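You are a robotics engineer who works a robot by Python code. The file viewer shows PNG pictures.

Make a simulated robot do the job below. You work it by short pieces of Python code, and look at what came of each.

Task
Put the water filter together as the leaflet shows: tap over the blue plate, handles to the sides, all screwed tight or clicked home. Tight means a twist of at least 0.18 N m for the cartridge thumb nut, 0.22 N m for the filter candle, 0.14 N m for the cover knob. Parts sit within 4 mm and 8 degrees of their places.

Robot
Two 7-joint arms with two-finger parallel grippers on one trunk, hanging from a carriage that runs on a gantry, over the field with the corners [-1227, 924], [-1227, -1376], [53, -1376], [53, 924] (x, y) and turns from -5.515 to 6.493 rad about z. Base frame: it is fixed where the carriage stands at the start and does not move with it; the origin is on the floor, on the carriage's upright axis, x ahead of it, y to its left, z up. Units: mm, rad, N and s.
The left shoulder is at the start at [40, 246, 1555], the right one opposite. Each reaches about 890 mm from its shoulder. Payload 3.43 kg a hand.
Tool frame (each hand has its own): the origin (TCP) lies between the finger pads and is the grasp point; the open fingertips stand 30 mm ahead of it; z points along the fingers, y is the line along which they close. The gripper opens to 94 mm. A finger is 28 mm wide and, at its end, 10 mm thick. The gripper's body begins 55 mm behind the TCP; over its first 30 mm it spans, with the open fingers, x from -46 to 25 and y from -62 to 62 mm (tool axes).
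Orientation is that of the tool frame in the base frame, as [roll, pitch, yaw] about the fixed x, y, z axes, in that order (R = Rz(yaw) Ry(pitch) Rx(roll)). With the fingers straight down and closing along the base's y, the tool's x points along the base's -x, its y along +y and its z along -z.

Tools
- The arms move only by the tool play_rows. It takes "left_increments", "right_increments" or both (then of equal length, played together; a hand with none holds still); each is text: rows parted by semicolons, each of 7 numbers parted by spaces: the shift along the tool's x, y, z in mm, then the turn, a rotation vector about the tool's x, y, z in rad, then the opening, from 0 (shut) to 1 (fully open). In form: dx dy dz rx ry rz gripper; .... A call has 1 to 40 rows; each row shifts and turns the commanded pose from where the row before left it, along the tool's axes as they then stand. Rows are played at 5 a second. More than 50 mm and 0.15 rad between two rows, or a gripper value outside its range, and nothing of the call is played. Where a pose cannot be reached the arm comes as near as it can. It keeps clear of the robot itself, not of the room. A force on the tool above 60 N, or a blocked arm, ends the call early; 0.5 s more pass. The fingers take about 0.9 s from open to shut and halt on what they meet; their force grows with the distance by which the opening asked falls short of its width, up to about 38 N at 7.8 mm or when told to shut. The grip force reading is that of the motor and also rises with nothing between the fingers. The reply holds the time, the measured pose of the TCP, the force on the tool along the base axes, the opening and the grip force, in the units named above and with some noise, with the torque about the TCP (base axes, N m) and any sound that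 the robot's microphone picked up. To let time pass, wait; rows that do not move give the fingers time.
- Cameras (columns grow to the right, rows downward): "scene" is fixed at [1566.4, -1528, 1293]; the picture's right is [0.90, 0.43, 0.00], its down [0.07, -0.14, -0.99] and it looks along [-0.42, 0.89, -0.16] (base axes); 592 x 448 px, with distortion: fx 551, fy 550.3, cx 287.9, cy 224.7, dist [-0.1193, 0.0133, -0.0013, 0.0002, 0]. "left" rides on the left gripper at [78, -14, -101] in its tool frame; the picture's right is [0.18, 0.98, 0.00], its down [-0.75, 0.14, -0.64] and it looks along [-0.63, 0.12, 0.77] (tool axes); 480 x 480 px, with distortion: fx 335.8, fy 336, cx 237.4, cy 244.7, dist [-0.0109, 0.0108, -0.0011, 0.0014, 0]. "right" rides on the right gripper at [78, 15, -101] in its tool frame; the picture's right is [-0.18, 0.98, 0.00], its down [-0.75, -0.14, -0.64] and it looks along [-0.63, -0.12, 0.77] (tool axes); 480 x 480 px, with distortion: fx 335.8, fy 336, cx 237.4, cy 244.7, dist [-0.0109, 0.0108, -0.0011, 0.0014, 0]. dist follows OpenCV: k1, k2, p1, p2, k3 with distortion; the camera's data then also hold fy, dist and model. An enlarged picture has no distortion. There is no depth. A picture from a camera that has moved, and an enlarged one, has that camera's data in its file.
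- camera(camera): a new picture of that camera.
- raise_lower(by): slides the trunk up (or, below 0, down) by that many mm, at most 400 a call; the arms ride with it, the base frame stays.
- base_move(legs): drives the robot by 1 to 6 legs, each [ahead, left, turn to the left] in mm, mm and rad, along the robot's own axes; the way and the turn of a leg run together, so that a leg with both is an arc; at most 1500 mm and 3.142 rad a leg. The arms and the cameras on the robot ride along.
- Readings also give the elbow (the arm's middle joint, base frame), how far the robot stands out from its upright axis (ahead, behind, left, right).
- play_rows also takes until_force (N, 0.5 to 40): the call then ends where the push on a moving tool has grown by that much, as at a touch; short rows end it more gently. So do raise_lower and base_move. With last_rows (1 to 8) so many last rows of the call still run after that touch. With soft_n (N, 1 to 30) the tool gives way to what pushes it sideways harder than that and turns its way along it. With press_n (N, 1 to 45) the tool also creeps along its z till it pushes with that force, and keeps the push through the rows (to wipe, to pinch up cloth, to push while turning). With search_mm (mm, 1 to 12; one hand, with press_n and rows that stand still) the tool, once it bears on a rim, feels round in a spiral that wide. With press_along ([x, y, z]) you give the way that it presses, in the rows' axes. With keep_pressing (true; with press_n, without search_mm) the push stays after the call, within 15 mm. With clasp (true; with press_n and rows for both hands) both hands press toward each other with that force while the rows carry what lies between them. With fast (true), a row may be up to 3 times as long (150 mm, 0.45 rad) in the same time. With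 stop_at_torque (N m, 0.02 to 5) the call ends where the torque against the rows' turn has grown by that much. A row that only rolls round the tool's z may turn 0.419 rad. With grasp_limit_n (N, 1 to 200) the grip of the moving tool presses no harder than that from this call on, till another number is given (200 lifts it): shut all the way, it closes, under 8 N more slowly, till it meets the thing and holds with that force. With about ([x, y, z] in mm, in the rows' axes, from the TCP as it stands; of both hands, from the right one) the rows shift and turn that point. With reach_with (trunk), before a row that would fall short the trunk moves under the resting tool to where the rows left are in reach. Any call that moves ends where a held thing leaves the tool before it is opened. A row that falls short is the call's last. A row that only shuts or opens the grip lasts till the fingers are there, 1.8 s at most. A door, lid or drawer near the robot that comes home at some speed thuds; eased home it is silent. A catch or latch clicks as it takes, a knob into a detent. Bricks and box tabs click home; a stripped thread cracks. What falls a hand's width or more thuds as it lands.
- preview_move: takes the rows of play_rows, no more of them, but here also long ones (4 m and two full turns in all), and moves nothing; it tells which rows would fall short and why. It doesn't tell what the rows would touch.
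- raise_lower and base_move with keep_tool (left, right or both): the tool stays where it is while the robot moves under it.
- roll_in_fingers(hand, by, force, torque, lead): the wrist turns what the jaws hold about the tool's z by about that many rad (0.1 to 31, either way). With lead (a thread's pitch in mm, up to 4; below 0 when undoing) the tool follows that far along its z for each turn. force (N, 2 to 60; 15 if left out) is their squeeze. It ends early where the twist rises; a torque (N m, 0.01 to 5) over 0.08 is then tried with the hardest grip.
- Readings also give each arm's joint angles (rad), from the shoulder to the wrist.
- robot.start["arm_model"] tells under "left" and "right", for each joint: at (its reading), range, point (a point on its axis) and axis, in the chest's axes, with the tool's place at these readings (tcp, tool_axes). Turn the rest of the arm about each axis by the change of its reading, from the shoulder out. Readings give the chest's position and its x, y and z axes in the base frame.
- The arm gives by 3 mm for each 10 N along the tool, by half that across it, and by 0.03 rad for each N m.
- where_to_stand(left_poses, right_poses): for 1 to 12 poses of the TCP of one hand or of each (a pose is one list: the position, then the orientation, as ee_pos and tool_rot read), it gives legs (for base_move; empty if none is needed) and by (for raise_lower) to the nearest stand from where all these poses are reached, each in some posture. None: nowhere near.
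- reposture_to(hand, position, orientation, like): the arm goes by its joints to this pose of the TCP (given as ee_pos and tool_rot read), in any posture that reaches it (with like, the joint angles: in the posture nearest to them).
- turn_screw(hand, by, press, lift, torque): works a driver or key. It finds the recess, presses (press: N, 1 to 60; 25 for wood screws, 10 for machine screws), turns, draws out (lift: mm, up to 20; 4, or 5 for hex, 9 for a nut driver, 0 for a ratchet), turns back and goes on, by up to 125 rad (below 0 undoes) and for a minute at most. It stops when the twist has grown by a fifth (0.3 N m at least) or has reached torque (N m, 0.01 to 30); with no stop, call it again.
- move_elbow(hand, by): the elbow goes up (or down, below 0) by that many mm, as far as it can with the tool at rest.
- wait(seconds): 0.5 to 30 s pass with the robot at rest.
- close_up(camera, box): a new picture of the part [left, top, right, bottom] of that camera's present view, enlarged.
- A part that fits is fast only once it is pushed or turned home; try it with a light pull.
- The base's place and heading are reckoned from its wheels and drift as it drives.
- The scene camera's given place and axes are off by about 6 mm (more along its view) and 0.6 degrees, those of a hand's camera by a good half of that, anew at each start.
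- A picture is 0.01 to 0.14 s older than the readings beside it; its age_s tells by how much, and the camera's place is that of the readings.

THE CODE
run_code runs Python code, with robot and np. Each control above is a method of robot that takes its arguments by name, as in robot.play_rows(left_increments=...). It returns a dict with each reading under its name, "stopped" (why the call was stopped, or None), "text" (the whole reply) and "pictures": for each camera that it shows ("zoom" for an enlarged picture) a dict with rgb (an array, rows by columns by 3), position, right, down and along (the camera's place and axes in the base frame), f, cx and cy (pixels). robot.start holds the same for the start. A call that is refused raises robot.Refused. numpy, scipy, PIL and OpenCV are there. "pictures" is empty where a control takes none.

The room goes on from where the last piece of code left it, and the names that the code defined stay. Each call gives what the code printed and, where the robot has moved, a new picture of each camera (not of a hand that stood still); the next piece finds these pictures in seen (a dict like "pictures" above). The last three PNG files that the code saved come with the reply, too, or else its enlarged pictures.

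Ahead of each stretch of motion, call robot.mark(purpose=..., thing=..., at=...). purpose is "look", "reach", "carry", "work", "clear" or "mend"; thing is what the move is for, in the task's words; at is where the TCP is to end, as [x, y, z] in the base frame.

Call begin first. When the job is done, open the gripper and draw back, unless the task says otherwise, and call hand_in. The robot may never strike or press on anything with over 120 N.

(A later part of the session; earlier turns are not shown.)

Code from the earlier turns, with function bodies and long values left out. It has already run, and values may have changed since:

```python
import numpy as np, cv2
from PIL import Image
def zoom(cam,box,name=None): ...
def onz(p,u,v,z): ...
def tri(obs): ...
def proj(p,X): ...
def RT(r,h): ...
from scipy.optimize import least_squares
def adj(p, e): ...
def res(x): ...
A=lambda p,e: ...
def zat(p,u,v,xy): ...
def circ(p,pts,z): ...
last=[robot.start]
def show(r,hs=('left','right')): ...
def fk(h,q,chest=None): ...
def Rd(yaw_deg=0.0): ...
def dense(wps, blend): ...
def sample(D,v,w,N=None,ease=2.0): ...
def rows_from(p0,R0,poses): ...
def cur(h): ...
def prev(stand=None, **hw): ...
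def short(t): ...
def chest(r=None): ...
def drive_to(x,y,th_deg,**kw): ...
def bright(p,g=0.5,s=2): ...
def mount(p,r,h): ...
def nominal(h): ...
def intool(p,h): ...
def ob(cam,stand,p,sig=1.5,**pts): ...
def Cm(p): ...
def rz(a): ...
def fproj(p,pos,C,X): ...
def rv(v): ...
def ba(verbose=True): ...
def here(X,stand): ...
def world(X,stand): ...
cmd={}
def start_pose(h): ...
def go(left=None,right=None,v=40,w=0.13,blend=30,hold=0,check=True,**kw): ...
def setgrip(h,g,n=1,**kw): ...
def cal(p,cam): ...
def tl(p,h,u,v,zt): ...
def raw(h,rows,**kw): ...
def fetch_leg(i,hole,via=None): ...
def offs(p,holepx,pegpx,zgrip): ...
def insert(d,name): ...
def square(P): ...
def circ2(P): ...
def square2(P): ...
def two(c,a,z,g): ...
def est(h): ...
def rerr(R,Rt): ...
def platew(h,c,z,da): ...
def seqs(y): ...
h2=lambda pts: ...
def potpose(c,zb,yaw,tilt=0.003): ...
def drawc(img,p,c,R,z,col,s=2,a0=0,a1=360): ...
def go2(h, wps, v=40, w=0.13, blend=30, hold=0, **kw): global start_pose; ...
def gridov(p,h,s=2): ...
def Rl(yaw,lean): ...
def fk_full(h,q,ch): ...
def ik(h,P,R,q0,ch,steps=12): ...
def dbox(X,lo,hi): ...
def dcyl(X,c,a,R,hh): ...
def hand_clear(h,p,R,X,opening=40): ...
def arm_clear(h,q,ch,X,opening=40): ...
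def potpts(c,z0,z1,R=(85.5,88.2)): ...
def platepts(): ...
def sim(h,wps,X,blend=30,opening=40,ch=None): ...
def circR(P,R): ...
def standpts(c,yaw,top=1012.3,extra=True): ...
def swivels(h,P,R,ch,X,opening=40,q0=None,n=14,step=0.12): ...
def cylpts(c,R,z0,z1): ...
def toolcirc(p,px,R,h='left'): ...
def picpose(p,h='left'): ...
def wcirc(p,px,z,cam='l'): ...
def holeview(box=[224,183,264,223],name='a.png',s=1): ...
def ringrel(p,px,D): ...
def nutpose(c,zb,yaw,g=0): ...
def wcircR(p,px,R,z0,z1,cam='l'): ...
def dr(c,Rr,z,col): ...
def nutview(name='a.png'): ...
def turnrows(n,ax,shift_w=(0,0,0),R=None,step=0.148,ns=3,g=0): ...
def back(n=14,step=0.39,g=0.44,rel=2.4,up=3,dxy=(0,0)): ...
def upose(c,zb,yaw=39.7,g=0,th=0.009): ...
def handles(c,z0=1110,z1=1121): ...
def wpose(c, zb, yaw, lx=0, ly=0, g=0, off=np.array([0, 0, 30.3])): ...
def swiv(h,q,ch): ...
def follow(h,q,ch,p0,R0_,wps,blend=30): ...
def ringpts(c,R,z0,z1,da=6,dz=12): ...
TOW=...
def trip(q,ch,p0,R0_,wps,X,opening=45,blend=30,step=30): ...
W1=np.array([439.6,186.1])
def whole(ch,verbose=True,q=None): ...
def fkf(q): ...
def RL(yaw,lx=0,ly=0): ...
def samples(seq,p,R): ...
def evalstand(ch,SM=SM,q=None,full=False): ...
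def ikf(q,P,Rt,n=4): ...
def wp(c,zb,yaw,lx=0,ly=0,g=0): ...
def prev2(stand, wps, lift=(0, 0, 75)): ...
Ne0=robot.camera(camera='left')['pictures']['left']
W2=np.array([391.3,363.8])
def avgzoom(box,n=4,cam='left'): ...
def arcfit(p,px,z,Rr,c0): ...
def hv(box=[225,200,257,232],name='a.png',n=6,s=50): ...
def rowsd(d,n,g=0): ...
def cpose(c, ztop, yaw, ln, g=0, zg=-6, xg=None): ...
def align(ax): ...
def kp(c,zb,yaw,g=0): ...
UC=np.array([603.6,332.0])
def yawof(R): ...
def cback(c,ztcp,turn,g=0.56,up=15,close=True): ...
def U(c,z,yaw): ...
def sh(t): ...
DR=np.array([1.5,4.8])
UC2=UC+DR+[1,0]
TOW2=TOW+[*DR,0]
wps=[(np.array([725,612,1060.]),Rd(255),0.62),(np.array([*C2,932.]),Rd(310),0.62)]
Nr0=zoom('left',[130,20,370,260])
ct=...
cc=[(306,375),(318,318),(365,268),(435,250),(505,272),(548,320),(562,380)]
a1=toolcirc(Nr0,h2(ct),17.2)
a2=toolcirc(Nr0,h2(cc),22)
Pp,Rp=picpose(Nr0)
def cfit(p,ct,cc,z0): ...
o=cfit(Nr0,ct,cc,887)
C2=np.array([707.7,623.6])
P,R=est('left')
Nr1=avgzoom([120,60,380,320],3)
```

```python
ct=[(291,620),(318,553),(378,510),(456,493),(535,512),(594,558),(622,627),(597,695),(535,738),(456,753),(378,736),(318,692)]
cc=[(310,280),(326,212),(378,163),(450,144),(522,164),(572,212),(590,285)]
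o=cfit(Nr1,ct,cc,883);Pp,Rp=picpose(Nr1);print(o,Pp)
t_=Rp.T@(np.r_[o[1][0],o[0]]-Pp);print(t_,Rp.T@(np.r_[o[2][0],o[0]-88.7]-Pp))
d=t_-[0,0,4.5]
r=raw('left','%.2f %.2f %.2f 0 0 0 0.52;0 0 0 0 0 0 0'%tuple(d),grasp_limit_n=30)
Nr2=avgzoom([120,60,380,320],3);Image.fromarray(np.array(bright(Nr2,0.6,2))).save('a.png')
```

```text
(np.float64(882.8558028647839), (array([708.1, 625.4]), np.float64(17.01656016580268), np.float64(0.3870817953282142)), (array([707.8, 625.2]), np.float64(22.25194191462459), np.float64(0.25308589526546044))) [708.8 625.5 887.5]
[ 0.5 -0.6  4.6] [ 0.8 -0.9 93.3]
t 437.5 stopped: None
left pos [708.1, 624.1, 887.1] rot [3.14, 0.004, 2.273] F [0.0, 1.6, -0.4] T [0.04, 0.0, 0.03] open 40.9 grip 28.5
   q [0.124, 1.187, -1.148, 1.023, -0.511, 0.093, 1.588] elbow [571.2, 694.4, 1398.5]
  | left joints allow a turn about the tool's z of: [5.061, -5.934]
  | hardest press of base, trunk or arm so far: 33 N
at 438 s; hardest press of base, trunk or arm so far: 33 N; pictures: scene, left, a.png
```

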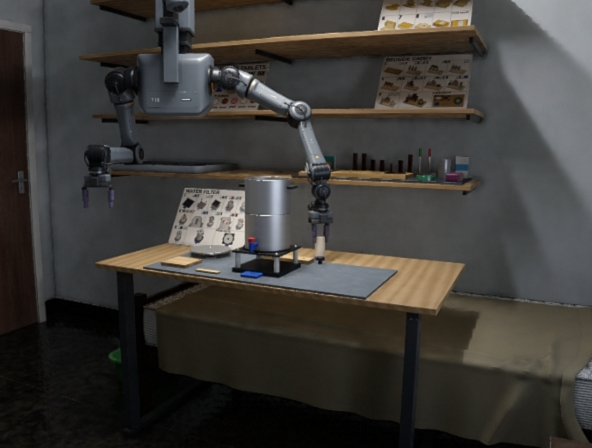

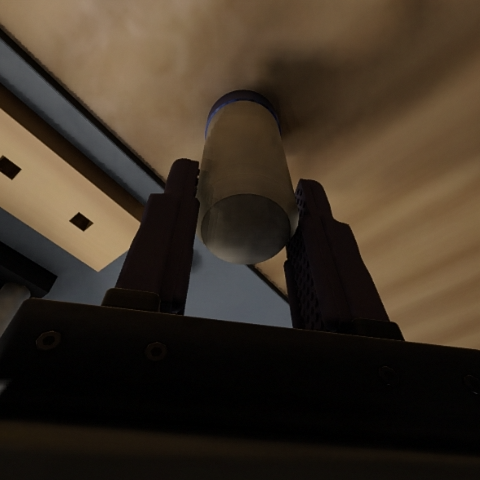

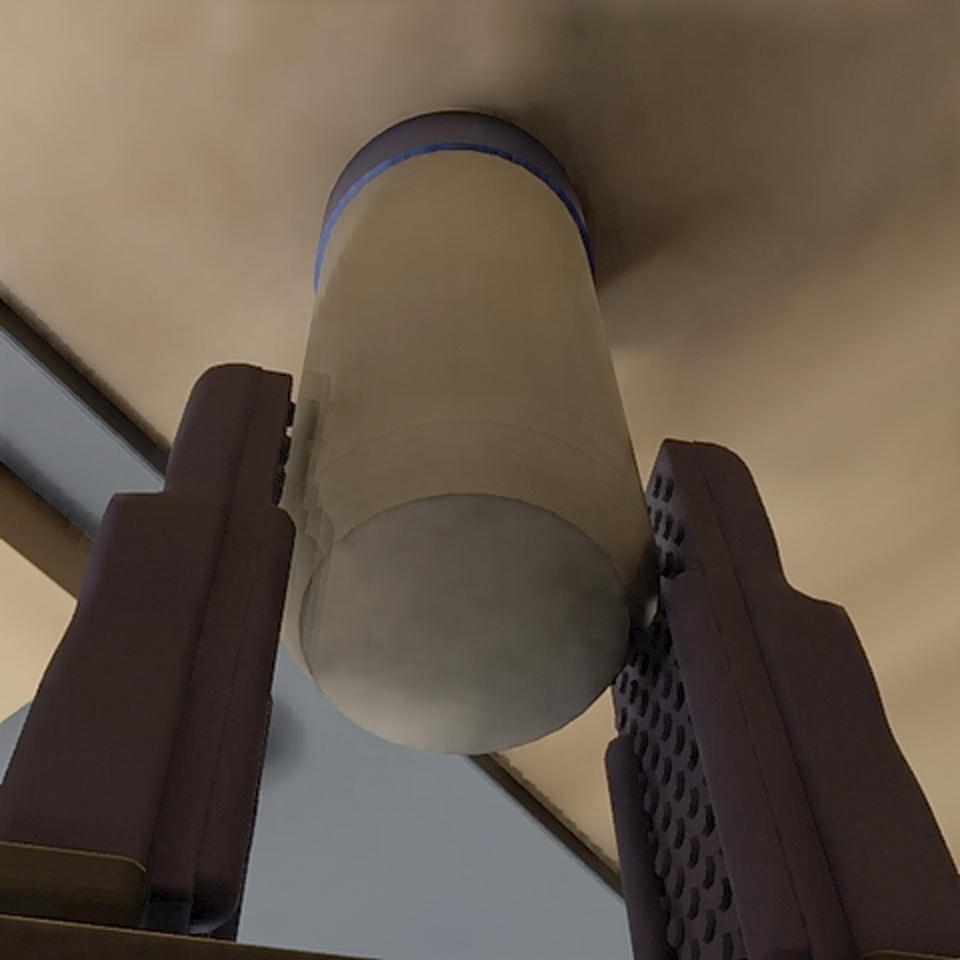

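```python
CT=np.array([0.6,0.2,4.6]);CB=np.array([1.0,0.0,109.8]);CAX=(CB-CT)/np.linalg.norm(CB-CT);CL=align(CAX)
sB_=UC2+[40,0.5];print(sB_)
wps=[kp(C2,860,310),kp(C2+[-10,-60],1120,320),kp((675,450),1175,330),kp(sB_+[-2,0],1172,338),kp(sB_+[-2,0],1105,340)]
S_=sample(dense([(*est('left'),0)]+wps,25),10,0.05);print(min(dcyl(TOW2,p+R@(CB-CAX*52.6),R@CAX,22,52.6).min() for p,R,g in S_))
print(sim('left',wps,TOW2,opening=43));print(prev(None,left=wps+[kp(sB_,1023,340),kp(sB_,1023,220),kp(sB_,1023,100),kp(sB_,1023,15)]))
robot.mark(purpose='carry',thing='filter candle',at=list(map(float,kp(sB_,1026,340)[0])))
r=go(left=wps,v=36,blend=25,hold=1)
P,R=est('left');print(P+R@CB,R@CAX)
Ns0=robot.camera(camera='left')['pictures']['left'];Image.fromarray(np.array(bright(Ns0,0.7,2))).save('a.png')
Ns1=zoom('left',[185,25,305,145]);Image.fromarray(np.array(bright(Ns1,0.7,2))).save('b.png')
```

```text
[646.1 337.3]
25.000425529987538
{'fore': (166.8, [708.0, 624.0, 893.0]), 'elbow': (307.4, [708.0, 624.0, 893.0]), 'j5': (150.9, [708.0, 624.0, 893.0]), 'j6': (152.3, [706.0, 614.0, 1010.0]), 'body': (126.5, [645.0, 337.0, 1215.0]), 'cam': (164.9, [645.0, 337.0, 1215.0]), 'fing': (45.0, [645.0, 337.0, 1215.0])}
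every row is in reach
rows 22
t 442.1 stopped: None
left pos [644.4, 335.1, 1215.4] rot [3.136, 0.001, 2.79] F [-0.4, 0.7, -1.8] T [0.01, 0.0, 0.02] open 40.9 grip 27.6
   q [-0.864, 2.114, 0.349, 1.833, -0.927, 0.187, 2.986] elbow [613.0, 572.2, 1644.0]
  | left joints allow a turn about the tool's z of: [6.283, 0.0]
  | the left forearm leant on something, up to 43 N
  | hardest press of base, trunk or arm so far: 41 N
[ 644.   336.5 1105.7] [ 0.  0. -1.]
at 442 s; hardest press of base, trunk or arm so far: 41 N; pictures: scene, left, a.png, b.png
```

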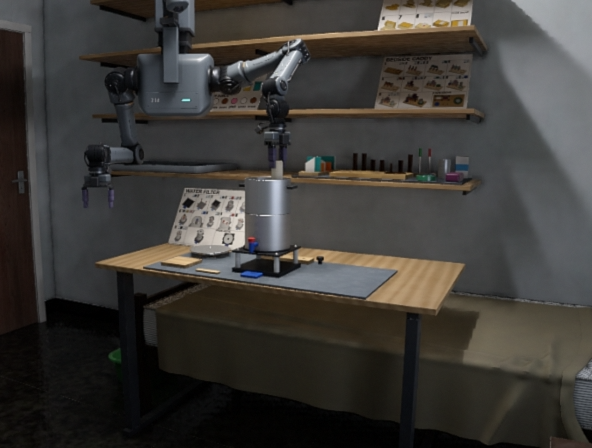

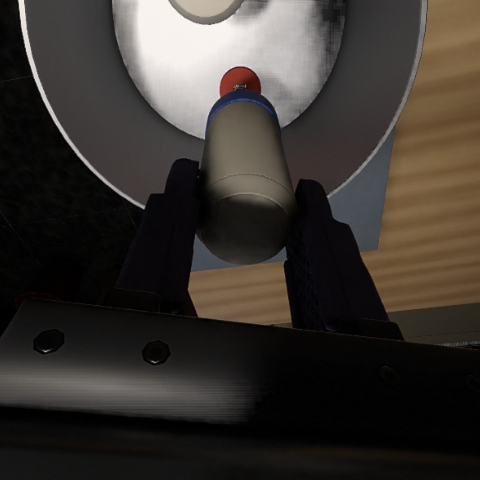

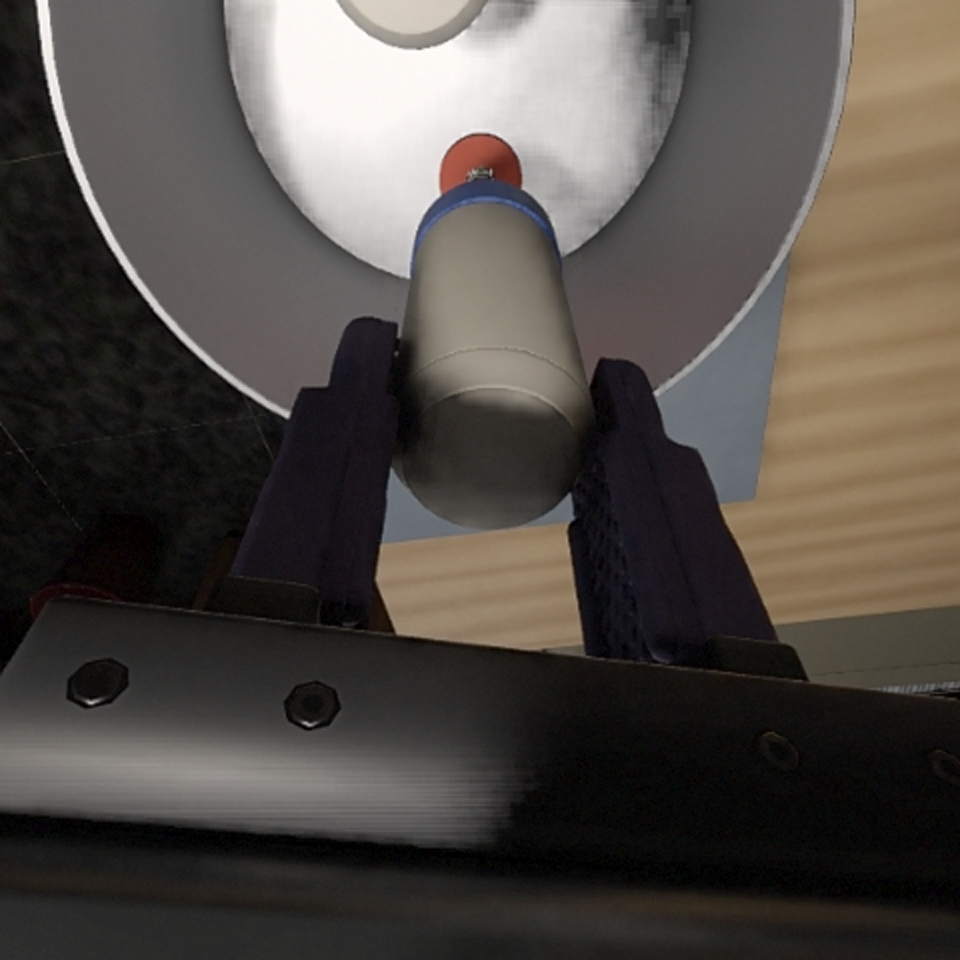

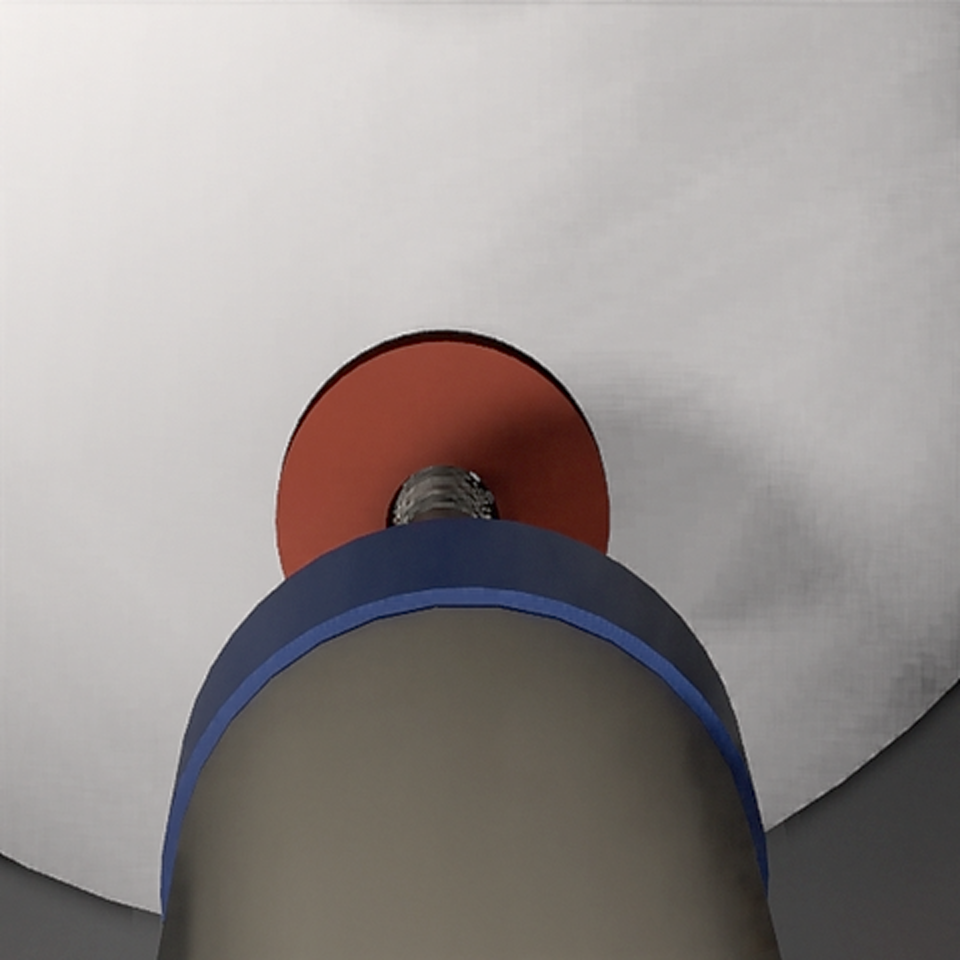

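```python
s=robot.camera(camera='scene')['pictures']['scene'];q=cal(s,'s')
print('wall foot',onz(q,60,308,0),onz(q,125,316,0),onz(q,580,437,0))
def ony(q,u,v,y):
    o,d=np.array(q['position']),onz(q,u,v,0)-np.array(q['position']);
    if d@np.array(q['along'])<0:d=-d
    return o+d*(y-o[1])/d[1]
for y in (900,1200,1500): print(y,ony(q,478,182,y).round(),ony(q,478,113,y).round(),ony(q,474,30,y).round())
z=zoom('scene',[228,164,304,284]);Image.fromarray(np.array(bright(z,0.8,2))).save('a.png')
z=zoom('scene',[140,0,380,180]);Image.fromarray(np.array(bright(z,0.7,2))).save('b.png')
print(last[0]['text'])
```

```text
wall foot [-1723.7  1348.7     0. ] [-1150.7  1447.3     0. ] [1840.2  989.8    0. ]
900 [1314.  900. 1124.] [1300.  900. 1413.] [1271.  900. 1756.]
1200 [1284. 1200. 1103.] [1268. 1200. 1428.] [1235. 1200. 1814.]
1500 [1253. 1500. 1082.] [1235. 1500. 1443.] [1199. 1500. 1871.]
time_s: 442.1
left_ee_pos: [644.4, 335.1, 1215.4]
left_tool_rot: [3.136, 0.001, 2.79]
left_contact_force: [-0.4, 0.7, -1.8]
left_wrist_torque: [0.01, 0.0, 0.02]
left_opening: 40.9
left_finger_force: 27.6
left_joint angles: [-0.864, 2.114, 0.349, 1.833, -0.927, 0.187, 2.986]
left_elbow: [613.0, 572.2, 1644.0]
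right_ee_pos: [-57.4, 120.2, 1045.6]
right_tool_rot: [-3.14, 0.0, 2.028]
right_contact_force: [-0.9, -0.6, 0.2]
right_wrist_torque: [0.05, 0.03, 0.0]
right_opening: 91.9
right_finger_force: 0.0
right_joint angles: [-0.347, -0.105, 0.175, 2.061, -0.283, -1.705, 0.079]
right_elbow: [-167.7, 463.1, 1220.2]
left joints allow a turn about the tool's z of: [6.283, 0.0]
the left forearm leant on something, up to 43 N
trunk travel left (down, up): [-701.0, 80.0]
robot x, y, heading: [46.5, 516.3, -1.114]
stands out: [480.0, 111.0, 612.0, 328.0]
chest position: [46.6, 517.8, 1546.8]
chest axes: [[0.4396, -0.8982, -0.0001], [0.8982, 0.4396, -0.0001], [0.0001, 0.0, 1.0]]
hardest press of base, trunk or arm so far: 41 N
at 442 s; hardest press of base, trunk or arm so far: 41 N; pictures: a.png, b.png
```

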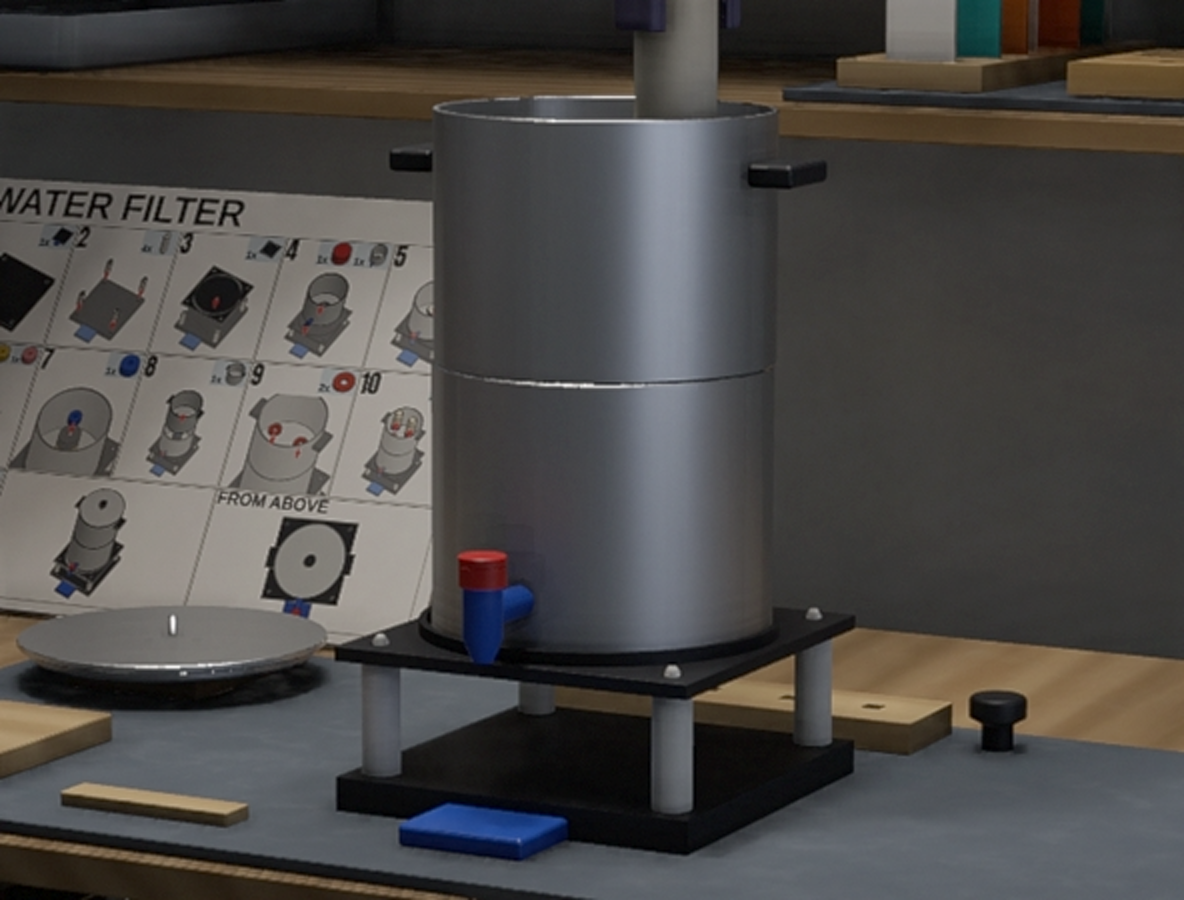

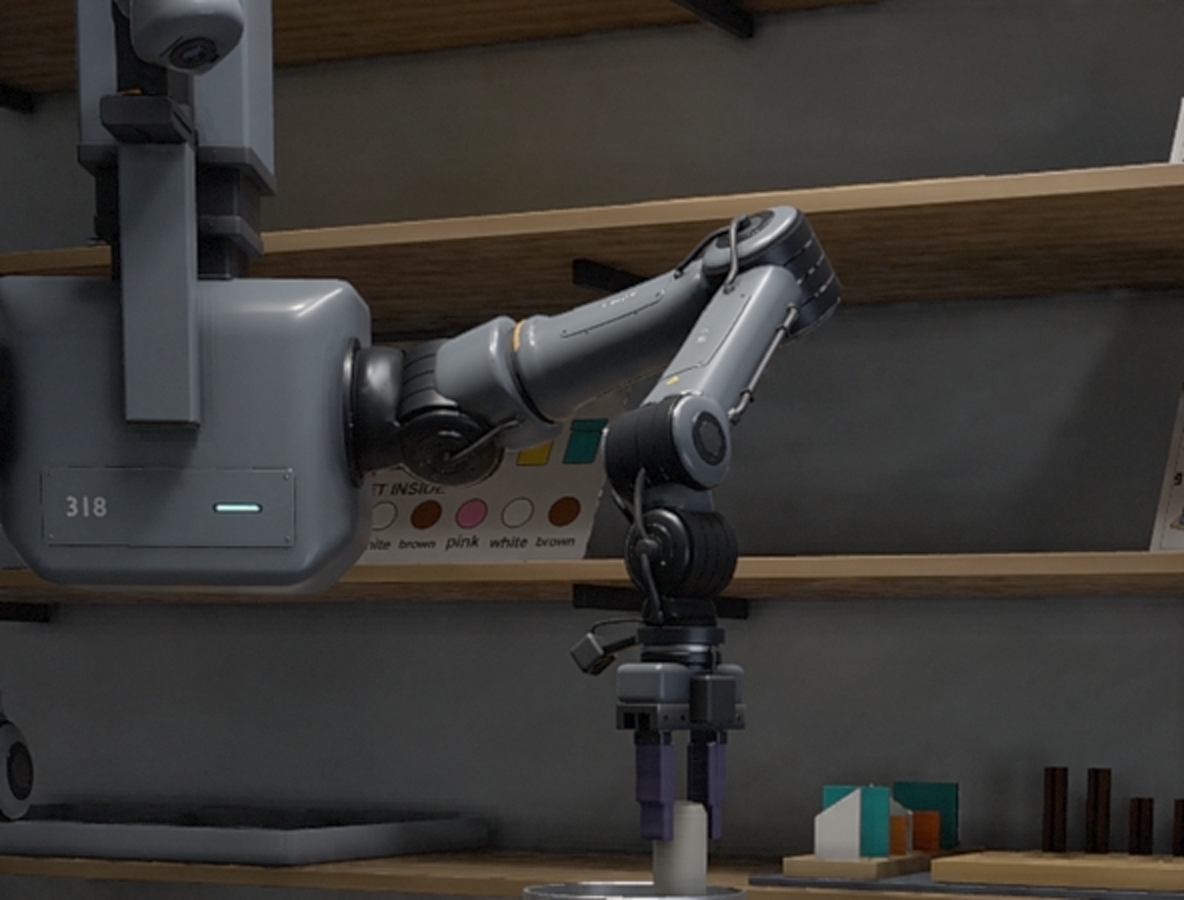

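```python
q_=np.array([0.124,1.187,-1.148,1.023,-0.511,0.093,1.588]);ch=chest()
t_,C_=nominal('left')
for p,R,g in sample(dense([(np.array([708,624,887.]),Rd(310),0)]+wps,25),36,0.13):
    q_,e=ik('left',p,R,q_,ch,steps=2);pp,Rq,pts,axs=fk_full('left',q_,ch)
    cam=np.array([pp+Rq@(t_+C_@np.array([a,b,c])) for a in(-14,14) for b in(-14,14) for c in(-27,1)]);a=pts[4]-pts[3];L=np.linalg.norm(a)
    print(p.round(),np.round(q_,2).tolist(),pts[3].round(),round(float(dcyl(cam,(pts[3]+pts[4])/2,a/L,46,L/2).min())),round(float(dcyl(cam,pts[4],axs[4],42,46).min())))
s0=robot.start['pictures']['scene']['rgb'].astype(float);s1=np.mean([robot.camera(camera='scene')['pictures']['scene']['rgb'].astype(float) for _ in range(3)],0)
s1*=np.median(s0)/np.median(s1)
d=np.abs(cv2.GaussianBlur(s0-s1,(0,0),0.8)).max(2);Image.fromarray(cv2.resize(np.clip(d*6,0,255).astype(np.uint8),None,fx=2,fy=2)).save('a.png')
```

```text
[708. 624. 896.] [0.12, 1.22, -1.14, 1.07, -0.52, 0.08, 1.6] [ 575.  699. 1405.] 122 115
[708. 624. 921.] [0.1, 1.3, -1.13, 1.19, -0.52, 0.06, 1.64] [ 583.  709. 1432.] 122 115
[708. 623. 955.] [0.08, 1.41, -1.12, 1.32, -0.53, 0.05, 1.7] [ 590.  718. 1466.] 123 114
[707. 619. 989.] [0.07, 1.51, -1.1, 1.44, -0.54, 0.04, 1.76] [ 595.  723. 1498.] 123 113
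[ 706.  611. 1022.] [0.08, 1.59, -1.09, 1.55, -0.56, 0.04, 1.83] [ 597.  726. 1528.] 122 111
[ 705.  603. 1055.] [0.1, 1.68, -1.08, 1.64, -0.59, 0.05, 1.9] [ 596.  728. 1557.] 121 110
[ 703.  596. 1089.] [0.12, 1.76, -1.06, 1.72, -0.62, 0.06, 1.96] [ 593.  730. 1584.] 120 108
[ 702.  588. 1122.] [0.15, 1.83, -1.04, 1.79, -0.66, 0.08, 2.02] [ 588.  732. 1610.] 119 106
[ 701.  580. 1155.] [0.18, 1.9, -1.01, 1.86, -0.7, 0.11, 2.07] [ 581.  734. 1633.] 117 104
[ 700.  573. 1188.] [0.21, 1.97, -0.98, 1.91, -0.75, 0.14, 2.12] [ 572.  737. 1655.] 115 101
[ 698.  563. 1221.] [0.24, 2.02, -0.92, 1.95, -0.81, 0.18, 2.17] [ 564.  739. 1673.] 112 98
[ 693.  537. 1242.] [0.24, 2.02, -0.82, 1.97, -0.9, 0.19, 2.26] [ 565.  737. 1674.] 110 96
[ 687.  507. 1257.] [0.21, 1.97, -0.68, 1.98, -1.01, 0.19, 2.36] [ 572.  732. 1664.] 110 95
[ 681.  477. 1272.] [0.16, 1.91, -0.5, 1.97, -1.14, 0.18, 2.45] [ 581.  723. 1650.] 109 95
[ 674.  446. 1283.] [0.03, 1.82, -0.24, 1.95, -1.28, 0.15, 2.53] [ 594.  711. 1625.] 110 96
[ 665.  413. 1284.] [-0.31, 1.82, 0.12, 1.93, -1.3, 0.15, 2.64] [ 604.  684. 1621.] 110 96
[ 656.  380. 1283.] [-0.52, 1.94, 0.26, 1.91, -1.19, 0.2, 2.78] [ 606.  647. 1646.] 108 92
[ 647.  347. 1279.] [-0.66, 2.05, 0.35, 1.88, -1.11, 0.24, 2.9] [ 606.  610. 1659.] 107 90
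[ 645.  337. 1249.] [-0.78, 2.08, 0.38, 1.86, -1.03, 0.21, 2.95] [ 609.  589. 1652.] 109 92
[ 645.  337. 1223.] [-0.86, 2.09, 0.38, 1.84, -0.97, 0.18, 2.97] [ 612.  580. 1642.] 112 94
[ 645.  337. 1215.] [-0.88, 2.09, 0.38, 1.83, -0.95, 0.18, 2.97] [ 613.  576. 1639.] 112 94
at 442 s; hardest press of base, trunk or arm so far: 41 N; pictures: a.png
```

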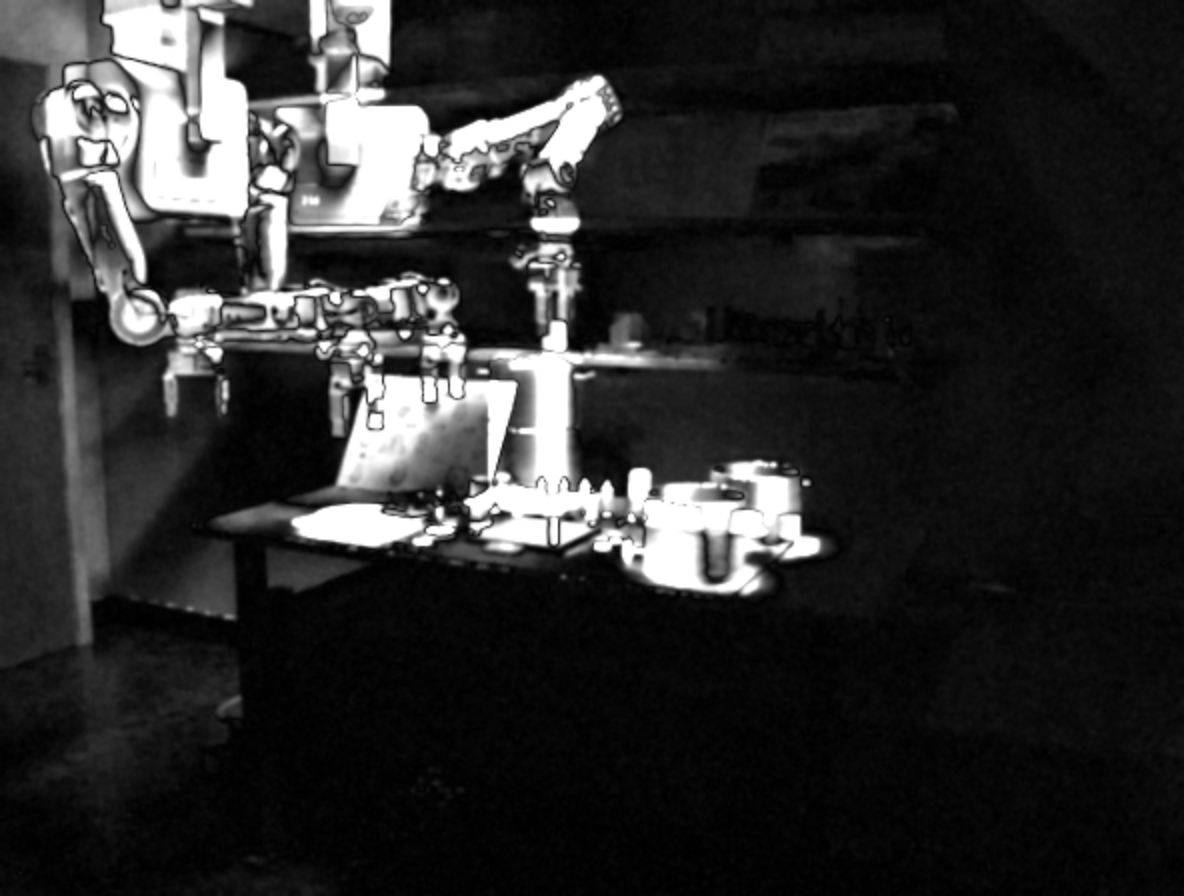

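```python
def rayd(q,u,v):
    o=np.array(q['position']);d=onz(q,u,v,o[2]-100)-o
    if d@np.array(q['along'])<0:d=-d
    return o,d/np.linalg.norm(d)
def yz(r1,r2):
    (o1,d1),(o2,d2)=r1,r2;t=np.linalg.solve(np.array([[d1[1],-d2[1]],[d1[2],-d2[2]]]),(o2-o1)[1:]);return (o1+t[0]*d1).round(),(o2+t[1]*d2).round()
qs=cal(s,'s');qe=cal(Ne0,'l')
for u in h2([(740,582),(950,472)]):
    for us in ((490,296),(585,307)): print(yz(rayd(qe,*u),rayd(qs,*us)))
z=zoom('scene',[400,0,592,330]);Image.fromarray(np.array(bright(z,0.6,2))).save('a.png')
```

```text
(array([ 704., 1243.,  540.]), array([1372., 1243.,  540.]))
(array([ 705., 1248.,  535.]), array([1813., 1248.,  535.]))
(array([ 374., 1206.,  550.]), array([1375., 1206.,  550.]))
(array([ 373., 1211.,  546.]), array([1810., 1211.,  546.]))
at 442 s; hardest press of base, trunk or arm so far: 41 N; pictures: a.png
```

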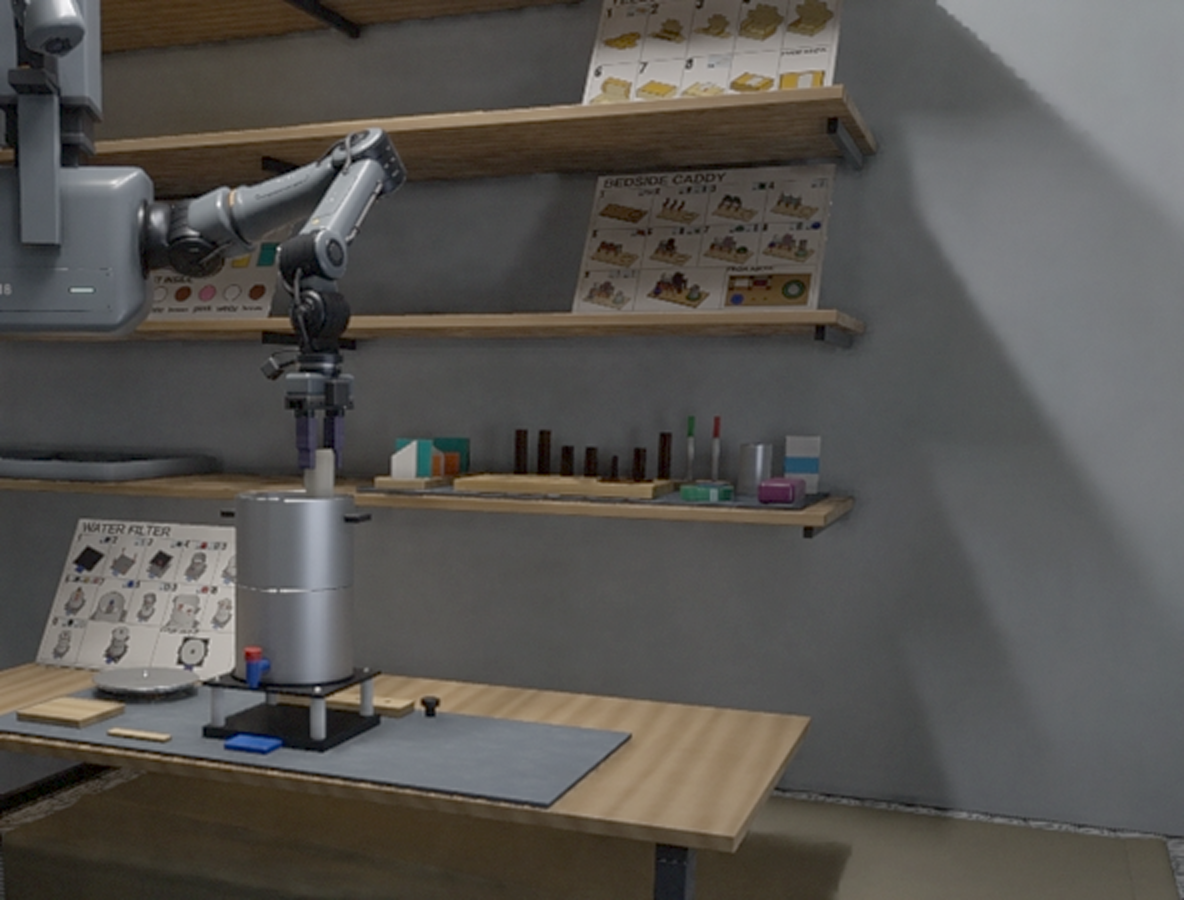

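```python
qz=cal(z,'s')
for back,front in (((877,148),(842,92)),((864,326),(836,315)),((853,498),(823,514))):
    for wy in (1210,1250):
        o,d=rayd(qz,*h2([back])[0]);B=o+d*(wy-o[1])/d[1];o,d=rayd(qz,*h2([front])[0]);print(B.round(),(o+d*(B[0]-o[0])/d[0]).round(),(o+d*(B[2]-o[2])/d[2]).round())
```

```text
[1298. 1210. 1727.] [1298.  677. 1723.] [1295.  702. 1727.]
[1294. 1250. 1734.] [1294.  710. 1729.] [1291.  735. 1734.]
[1295. 1210. 1421.] [1295.  789. 1418.] [1289.  842. 1421.]
[1291. 1250. 1423.] [1291.  823. 1420.] [1285.  876. 1423.]
[1295. 1210. 1114.] [1295.  778. 1116.] [1292.  801. 1114.]
[1291. 1250. 1111.] [1291.  812. 1113.] [1288.  835. 1111.]
at 442 s; hardest press of base, trunk or arm so far: 41 N; pictures: none, as the robot has not moved
```

```python
SHELF=np.array([[x,y0+dy,z] for (y0,z0,z1) in ((690,1698,1730),(790,1395,1422),(780,1088,1116)) for x in np.arange(-300,1000,20.) for dy in (0,25,50,100,150) for z in (z0,z1)])
wo=[(277,515),(292,435),(345,370),(443,340),(530,362),(590,425),(610,510),(607,552),(284,575)]
wb=[(290,430),(335,372),(390,338),(443,329),(510,343),(565,382),(596,430)]
sb_=[(393,510),(402,483),(422,469),(443,465),(468,470),(488,487),(496,512)]
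cc=[(161,900),(180,785),(240,690),(330,620),(465,587),(600,615),(700,690),(750,790),(769,890)]
Pp,Rp=picpose(Ns1);cbw=Pp+Rp@CB;print('candle',cbw,(Rp@CAX).round(4).tolist(),wcircR(Ns1,h2(cc),22,1090,1150),wcirc(Ns1,h2(cc),cbw[2]+16.5))
print('washer',wcircR(Ns1,h2(wo),17,1000,1050),wcirc(Ns1,h2(wo),1023),'wb',arcfit(Ns1,h2(wb),1018.5,17,sB_),'stud',arcfit(Ns1,h2(sb_),1023,5,sB_))
rim=[(39,10),(48,110),(85,225),(150,315),(220,380),(285,420),(660,398),(730,335),(795,245),(838,130),(855,20)]
print('rim',wcircR(Ns0,h2(rim),88,1100,1170))
print(sim('left',[kp(sB_,1026,340),kp(sB_,1026,230),kp(sB_,1026,120),kp(sB_,1026,15)],SHELF))
```

```text
candle [ 644.2  336.9 1105.9] [0.0016, 0.005, -1.0] (array([ 643.5,  336.9, 1123.5]), np.float64(0.2704876415492308)) (array([644. , 336.8]), np.float64(22.12707032943887), np.float64(0.27204995761049844))
washer (array([ 645. ,  335.9, 1024.2]), np.float64(0.24286022573375732)) (array([645.4, 335.9]), np.float64(17.070986319164586), np.float64(0.24387432889974292)) wb [645.4 336. ] stud [644.7 336.1]
rim (array([ 605.8,  333.1, 1146. ]), np.float64(1.7025012421255923))
{'fore': (128.0, [645.0, 337.0, 1209.0]), 'elbow': (62.8, [645.0, 337.0, 1209.0]), 'j5': (370.7, [645.0, 337.0, 1209.0]), 'j6': (395.9, [646.0, 338.0, 1136.0]), 'body': (395.6, [646.0, 337.0, 1136.0]), 'cam': (359.5, [646.0, 337.0, 1136.0]), 'fing': (404.6, [646.0, 338.0, 1136.0])}
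at 442 s; hardest press of base, trunk or arm so far: 41 N; pictures: none, as the robot has not moved
```

```python
import inspect
print(est('left'), sB_, CT, CB, CAX, CL)
```

```text
(array([ 644.5,  335.5, 1215.5]), array([[-0.9,  0.3,  0. ],
       [ 0.3,  0.9,  0. ],
       [-0. ,  0. , -1. ]])) [646.1 337.3] [0.6 0.2 4.6] [  1.    0.  109.8] [ 0. -0.  1.] [[ 1.  0. -0.]
 [ 0.  1.  0.]
 [ 0. -0.  1.]]
at 442 s; hardest press of base, trunk or arm so far: 41 N; pictures: none, as the robot has not moved
```

```python
sB_=np.array([644.9,336.0])
cmd['left']=est('left')
w=kp(sB_,1043,340)
print(w[0]); print(sim('left',[w],SHELF))
robot.mark(purpose='carry',thing='filter candle',at=[float(x) for x in kp(sB_,1026,340)[0]])
r=go2('left',[w],v=6,hold=1,until_force=5)
P,R=est('left');print(P,yawof(R),P+R@CB, R[:,2])
z=avgzoom([150,150,330,330],4)
Image.fromarray(np.array(bright(z,0.6,1.5))).save('a.png')
```

```text
[ 645.4  335.6 1152.8]
{'fore': (129.1, [645.0, 336.0, 1210.0]), 'elbow': (64.2, [645.0, 336.0, 1210.0]), 'j5': (371.7, [645.0, 336.0, 1210.0]), 'j6': (401.3, [645.0, 336.0, 1210.0]), 'body': (401.4, [645.0, 336.0, 1153.0]), 'cam': (429.5, [645.0, 336.0, 1210.0]), 'fing': (407.6, [645.0, 336.0, 1153.0])}
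rows 14
t 445.3 stopped: None
left pos [645.9, 335.9, 1151.5] rot [-3.142, 0.009, 2.791] F [-0.6, -0.9, -1.8] T [0.01, 0.03, -0.02] open 40.9 grip 28.7
   q [-1.068, 2.145, 0.374, 1.758, -0.778, 0.126, 2.988] elbow [617.5, 543.3, 1611.5]
  | left joints allow a turn about the tool's z of: [6.283, 0.0]
  | hardest press of base, trunk or arm so far: 41 N
[ 645.2  336.6 1151.4] -20.087493583396686 [ 645.1  336.7 1041.6] [ 0. -0. -1.]
at 445 s; hardest press of base, trunk or arm so far: 41 N; pictures: scene, left, a.png
```

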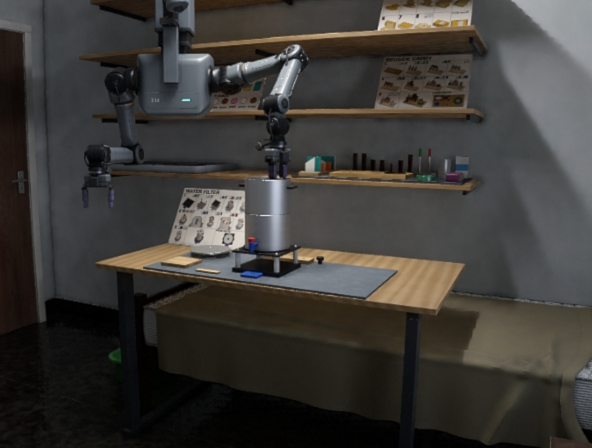

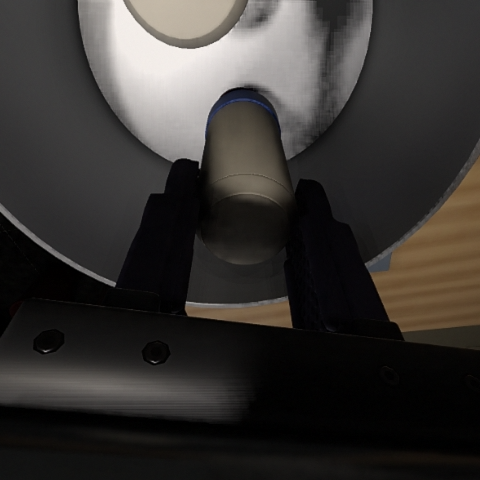

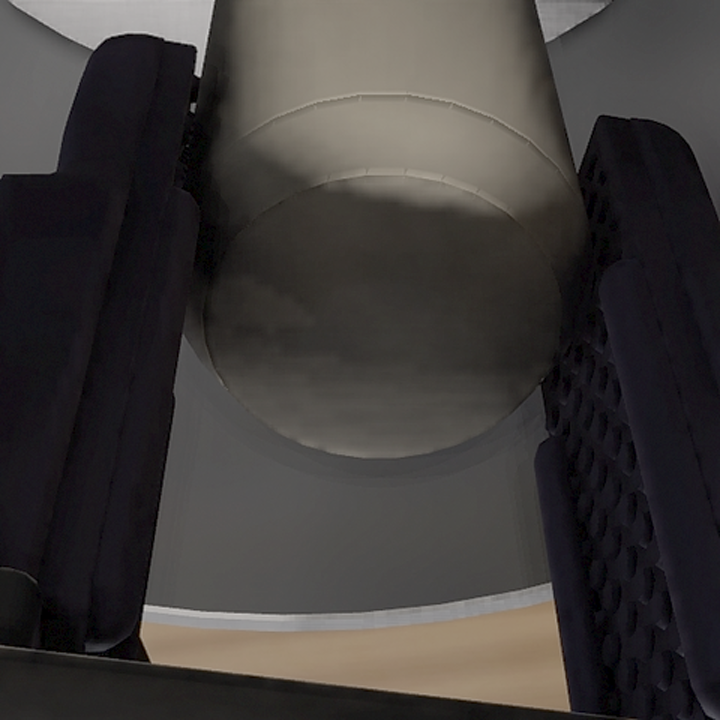

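```python
z=avgzoom([203,65,283,145],6)
Image.fromarray(np.array(bright(z,0.6,1.5))).save('a.png')
print(z['rgb'].shape, picpose(z))
zz=z
```

```text
(480, 480, 3) (array([ 644.5,  337.3, 1151.3]), array([[-0.9,  0.3,  0. ],
       [ 0.3,  0.9, -0. ],
       [-0. ,  0. , -1. ]]))
at 445 s; hardest press of base, trunk or arm so far: 41 N; pictures: a.png
```

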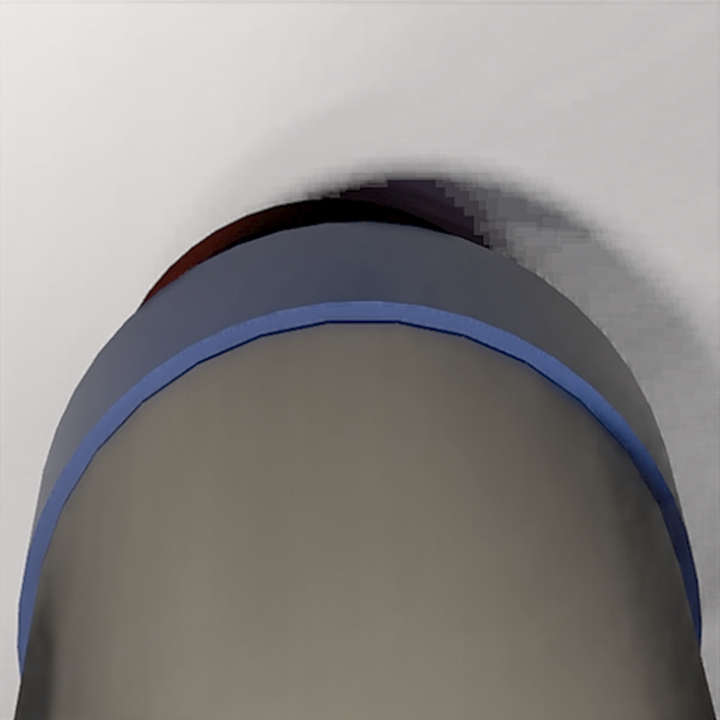

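```python
a=np.clip(zz['rgb'].astype(float)/90,0,1)**0.7*255
crop=a[110:230,80:350]
Image.fromarray(cv2.resize(crop.astype(np.uint8),None,fx=4,fy=4,interpolation=cv2.INTER_CUBIC)).save('a.png')
px=[(143/1.5,302/1.5),(180/1.5,257/1.5),(230/1.5,222/1.5),(280/1.5,205/1.5),(330/1.5,199/1.5)]
print(wcirc(zz,px,1023))
for Rr in (16,17,18,19): print(Rr,arcfit(zz,px,1023,Rr,sB_))
pc=[(45,480),(75,385),(143,304),(240,245),(360,221),(470,240),(570,296),(640,390),(672,480)]
pc=[(u/1.5,v/1.5) for u,v in pc]
print(wcirc(zz,pc,1041.5))
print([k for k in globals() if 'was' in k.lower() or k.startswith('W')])
```

```text
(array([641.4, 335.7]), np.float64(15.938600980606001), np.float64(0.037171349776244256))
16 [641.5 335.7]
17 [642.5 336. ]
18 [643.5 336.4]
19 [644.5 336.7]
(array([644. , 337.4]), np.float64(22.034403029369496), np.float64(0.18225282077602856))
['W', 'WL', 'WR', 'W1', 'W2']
at 445 s; hardest press of base, trunk or arm so far: 41 N; pictures: a.png
```

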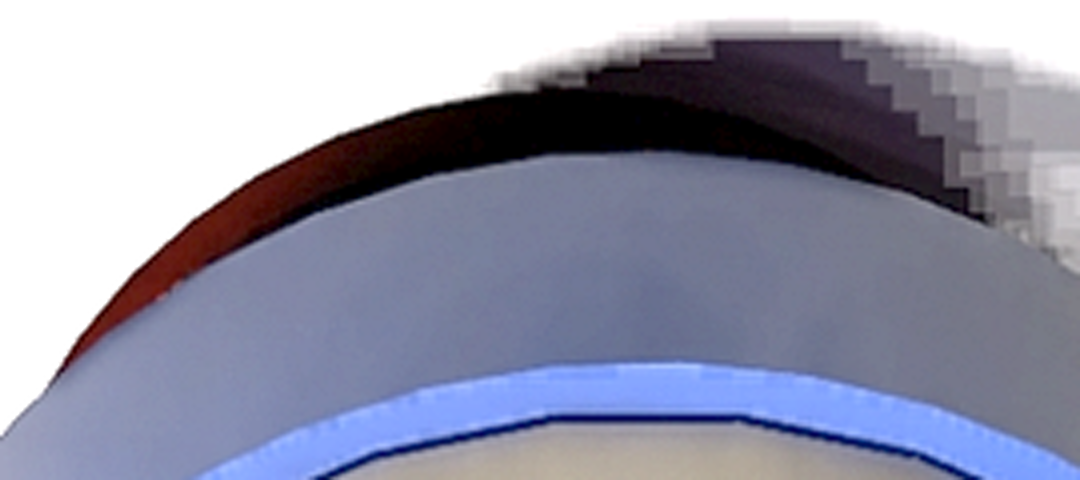

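```python
px=[(80+u/4,110+v/4) for u,v in [(52,380),(130,272),(230,192),(340,134),(500,93),(560,89),(660,100),(760,130),(850,170)]]
for zq in (1018.5,1020,1023): print(zq,wcirc(zz,px,zq))
print(W1,W2)
```

```text
1018.5 (array([643.2, 335.5]), np.float64(16.49323644481902), np.float64(0.06100111538921027))
1020 (array([642.7, 335.6]), np.float64(16.385347247341873), np.float64(0.0606020814316075))
1023 (array([641.7, 335.8]), np.float64(16.169568852378877), np.float64(0.05980401354849363))
[439.6 186.1] [391.3 363.8]
at 445 s; hardest press of base, trunk or arm so far: 41 N; pictures: none, as the robot has not moved
```

```python
P0,R0c=cmd['left']
wps=[(P0+np.array([-0.2,-1.4,-1.0]),R0c,0),(P0+np.array([-0.2,-1.4,-19]),R0c,0)]
r=go2('left',wps,v=1.8,blend=0.5,hold=1,until_force=3)
P,R=est('left');print(P,yawof(R),P+R@CB, R[:,2])
z=avgzoom([203,65,283,145],4);print(picpose(z)[0])
Image.fromarray(np.array(bright(z,0.6,1.5))).save('a.png')
```

```text
rows 14
t 448.4 stopped: stopped in row 13 (left hand): the force on the tool changed by as much as was asked; the commanded pose now lies on the row's line, as far along as the tool got
left pos [646.4, 335.2, 1136.3] rot [3.138, 0.004, 2.791] F [0.8, 0.6, -0.1] T [-0.02, 0.0, 0.01] open 40.9 grip 28.0
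   q [-1.129, 2.166, 0.387, 1.723, -0.742, 0.127, 2.99] elbow [615.6, 536.8, 1605.0]
  | left joints allow a turn about the tool's z of: [6.283, 0.0]
  | hardest press of base, trunk or arm so far: 41 N
  | stopped in row 13 (left hand): the force on the tool changed by as much as was asked; the commanded pose now lies on the row's line, as far along as the tool got
[ 645.6  335.1 1135.7] -20.070337777846703 [ 645.1  335.6 1025.9] [ 0.  0. -1.]
[ 644.7  335.  1135.2]
at 448 s; hardest press of base, trunk or arm so far: 41 N; pictures: scene, left, a.png
```

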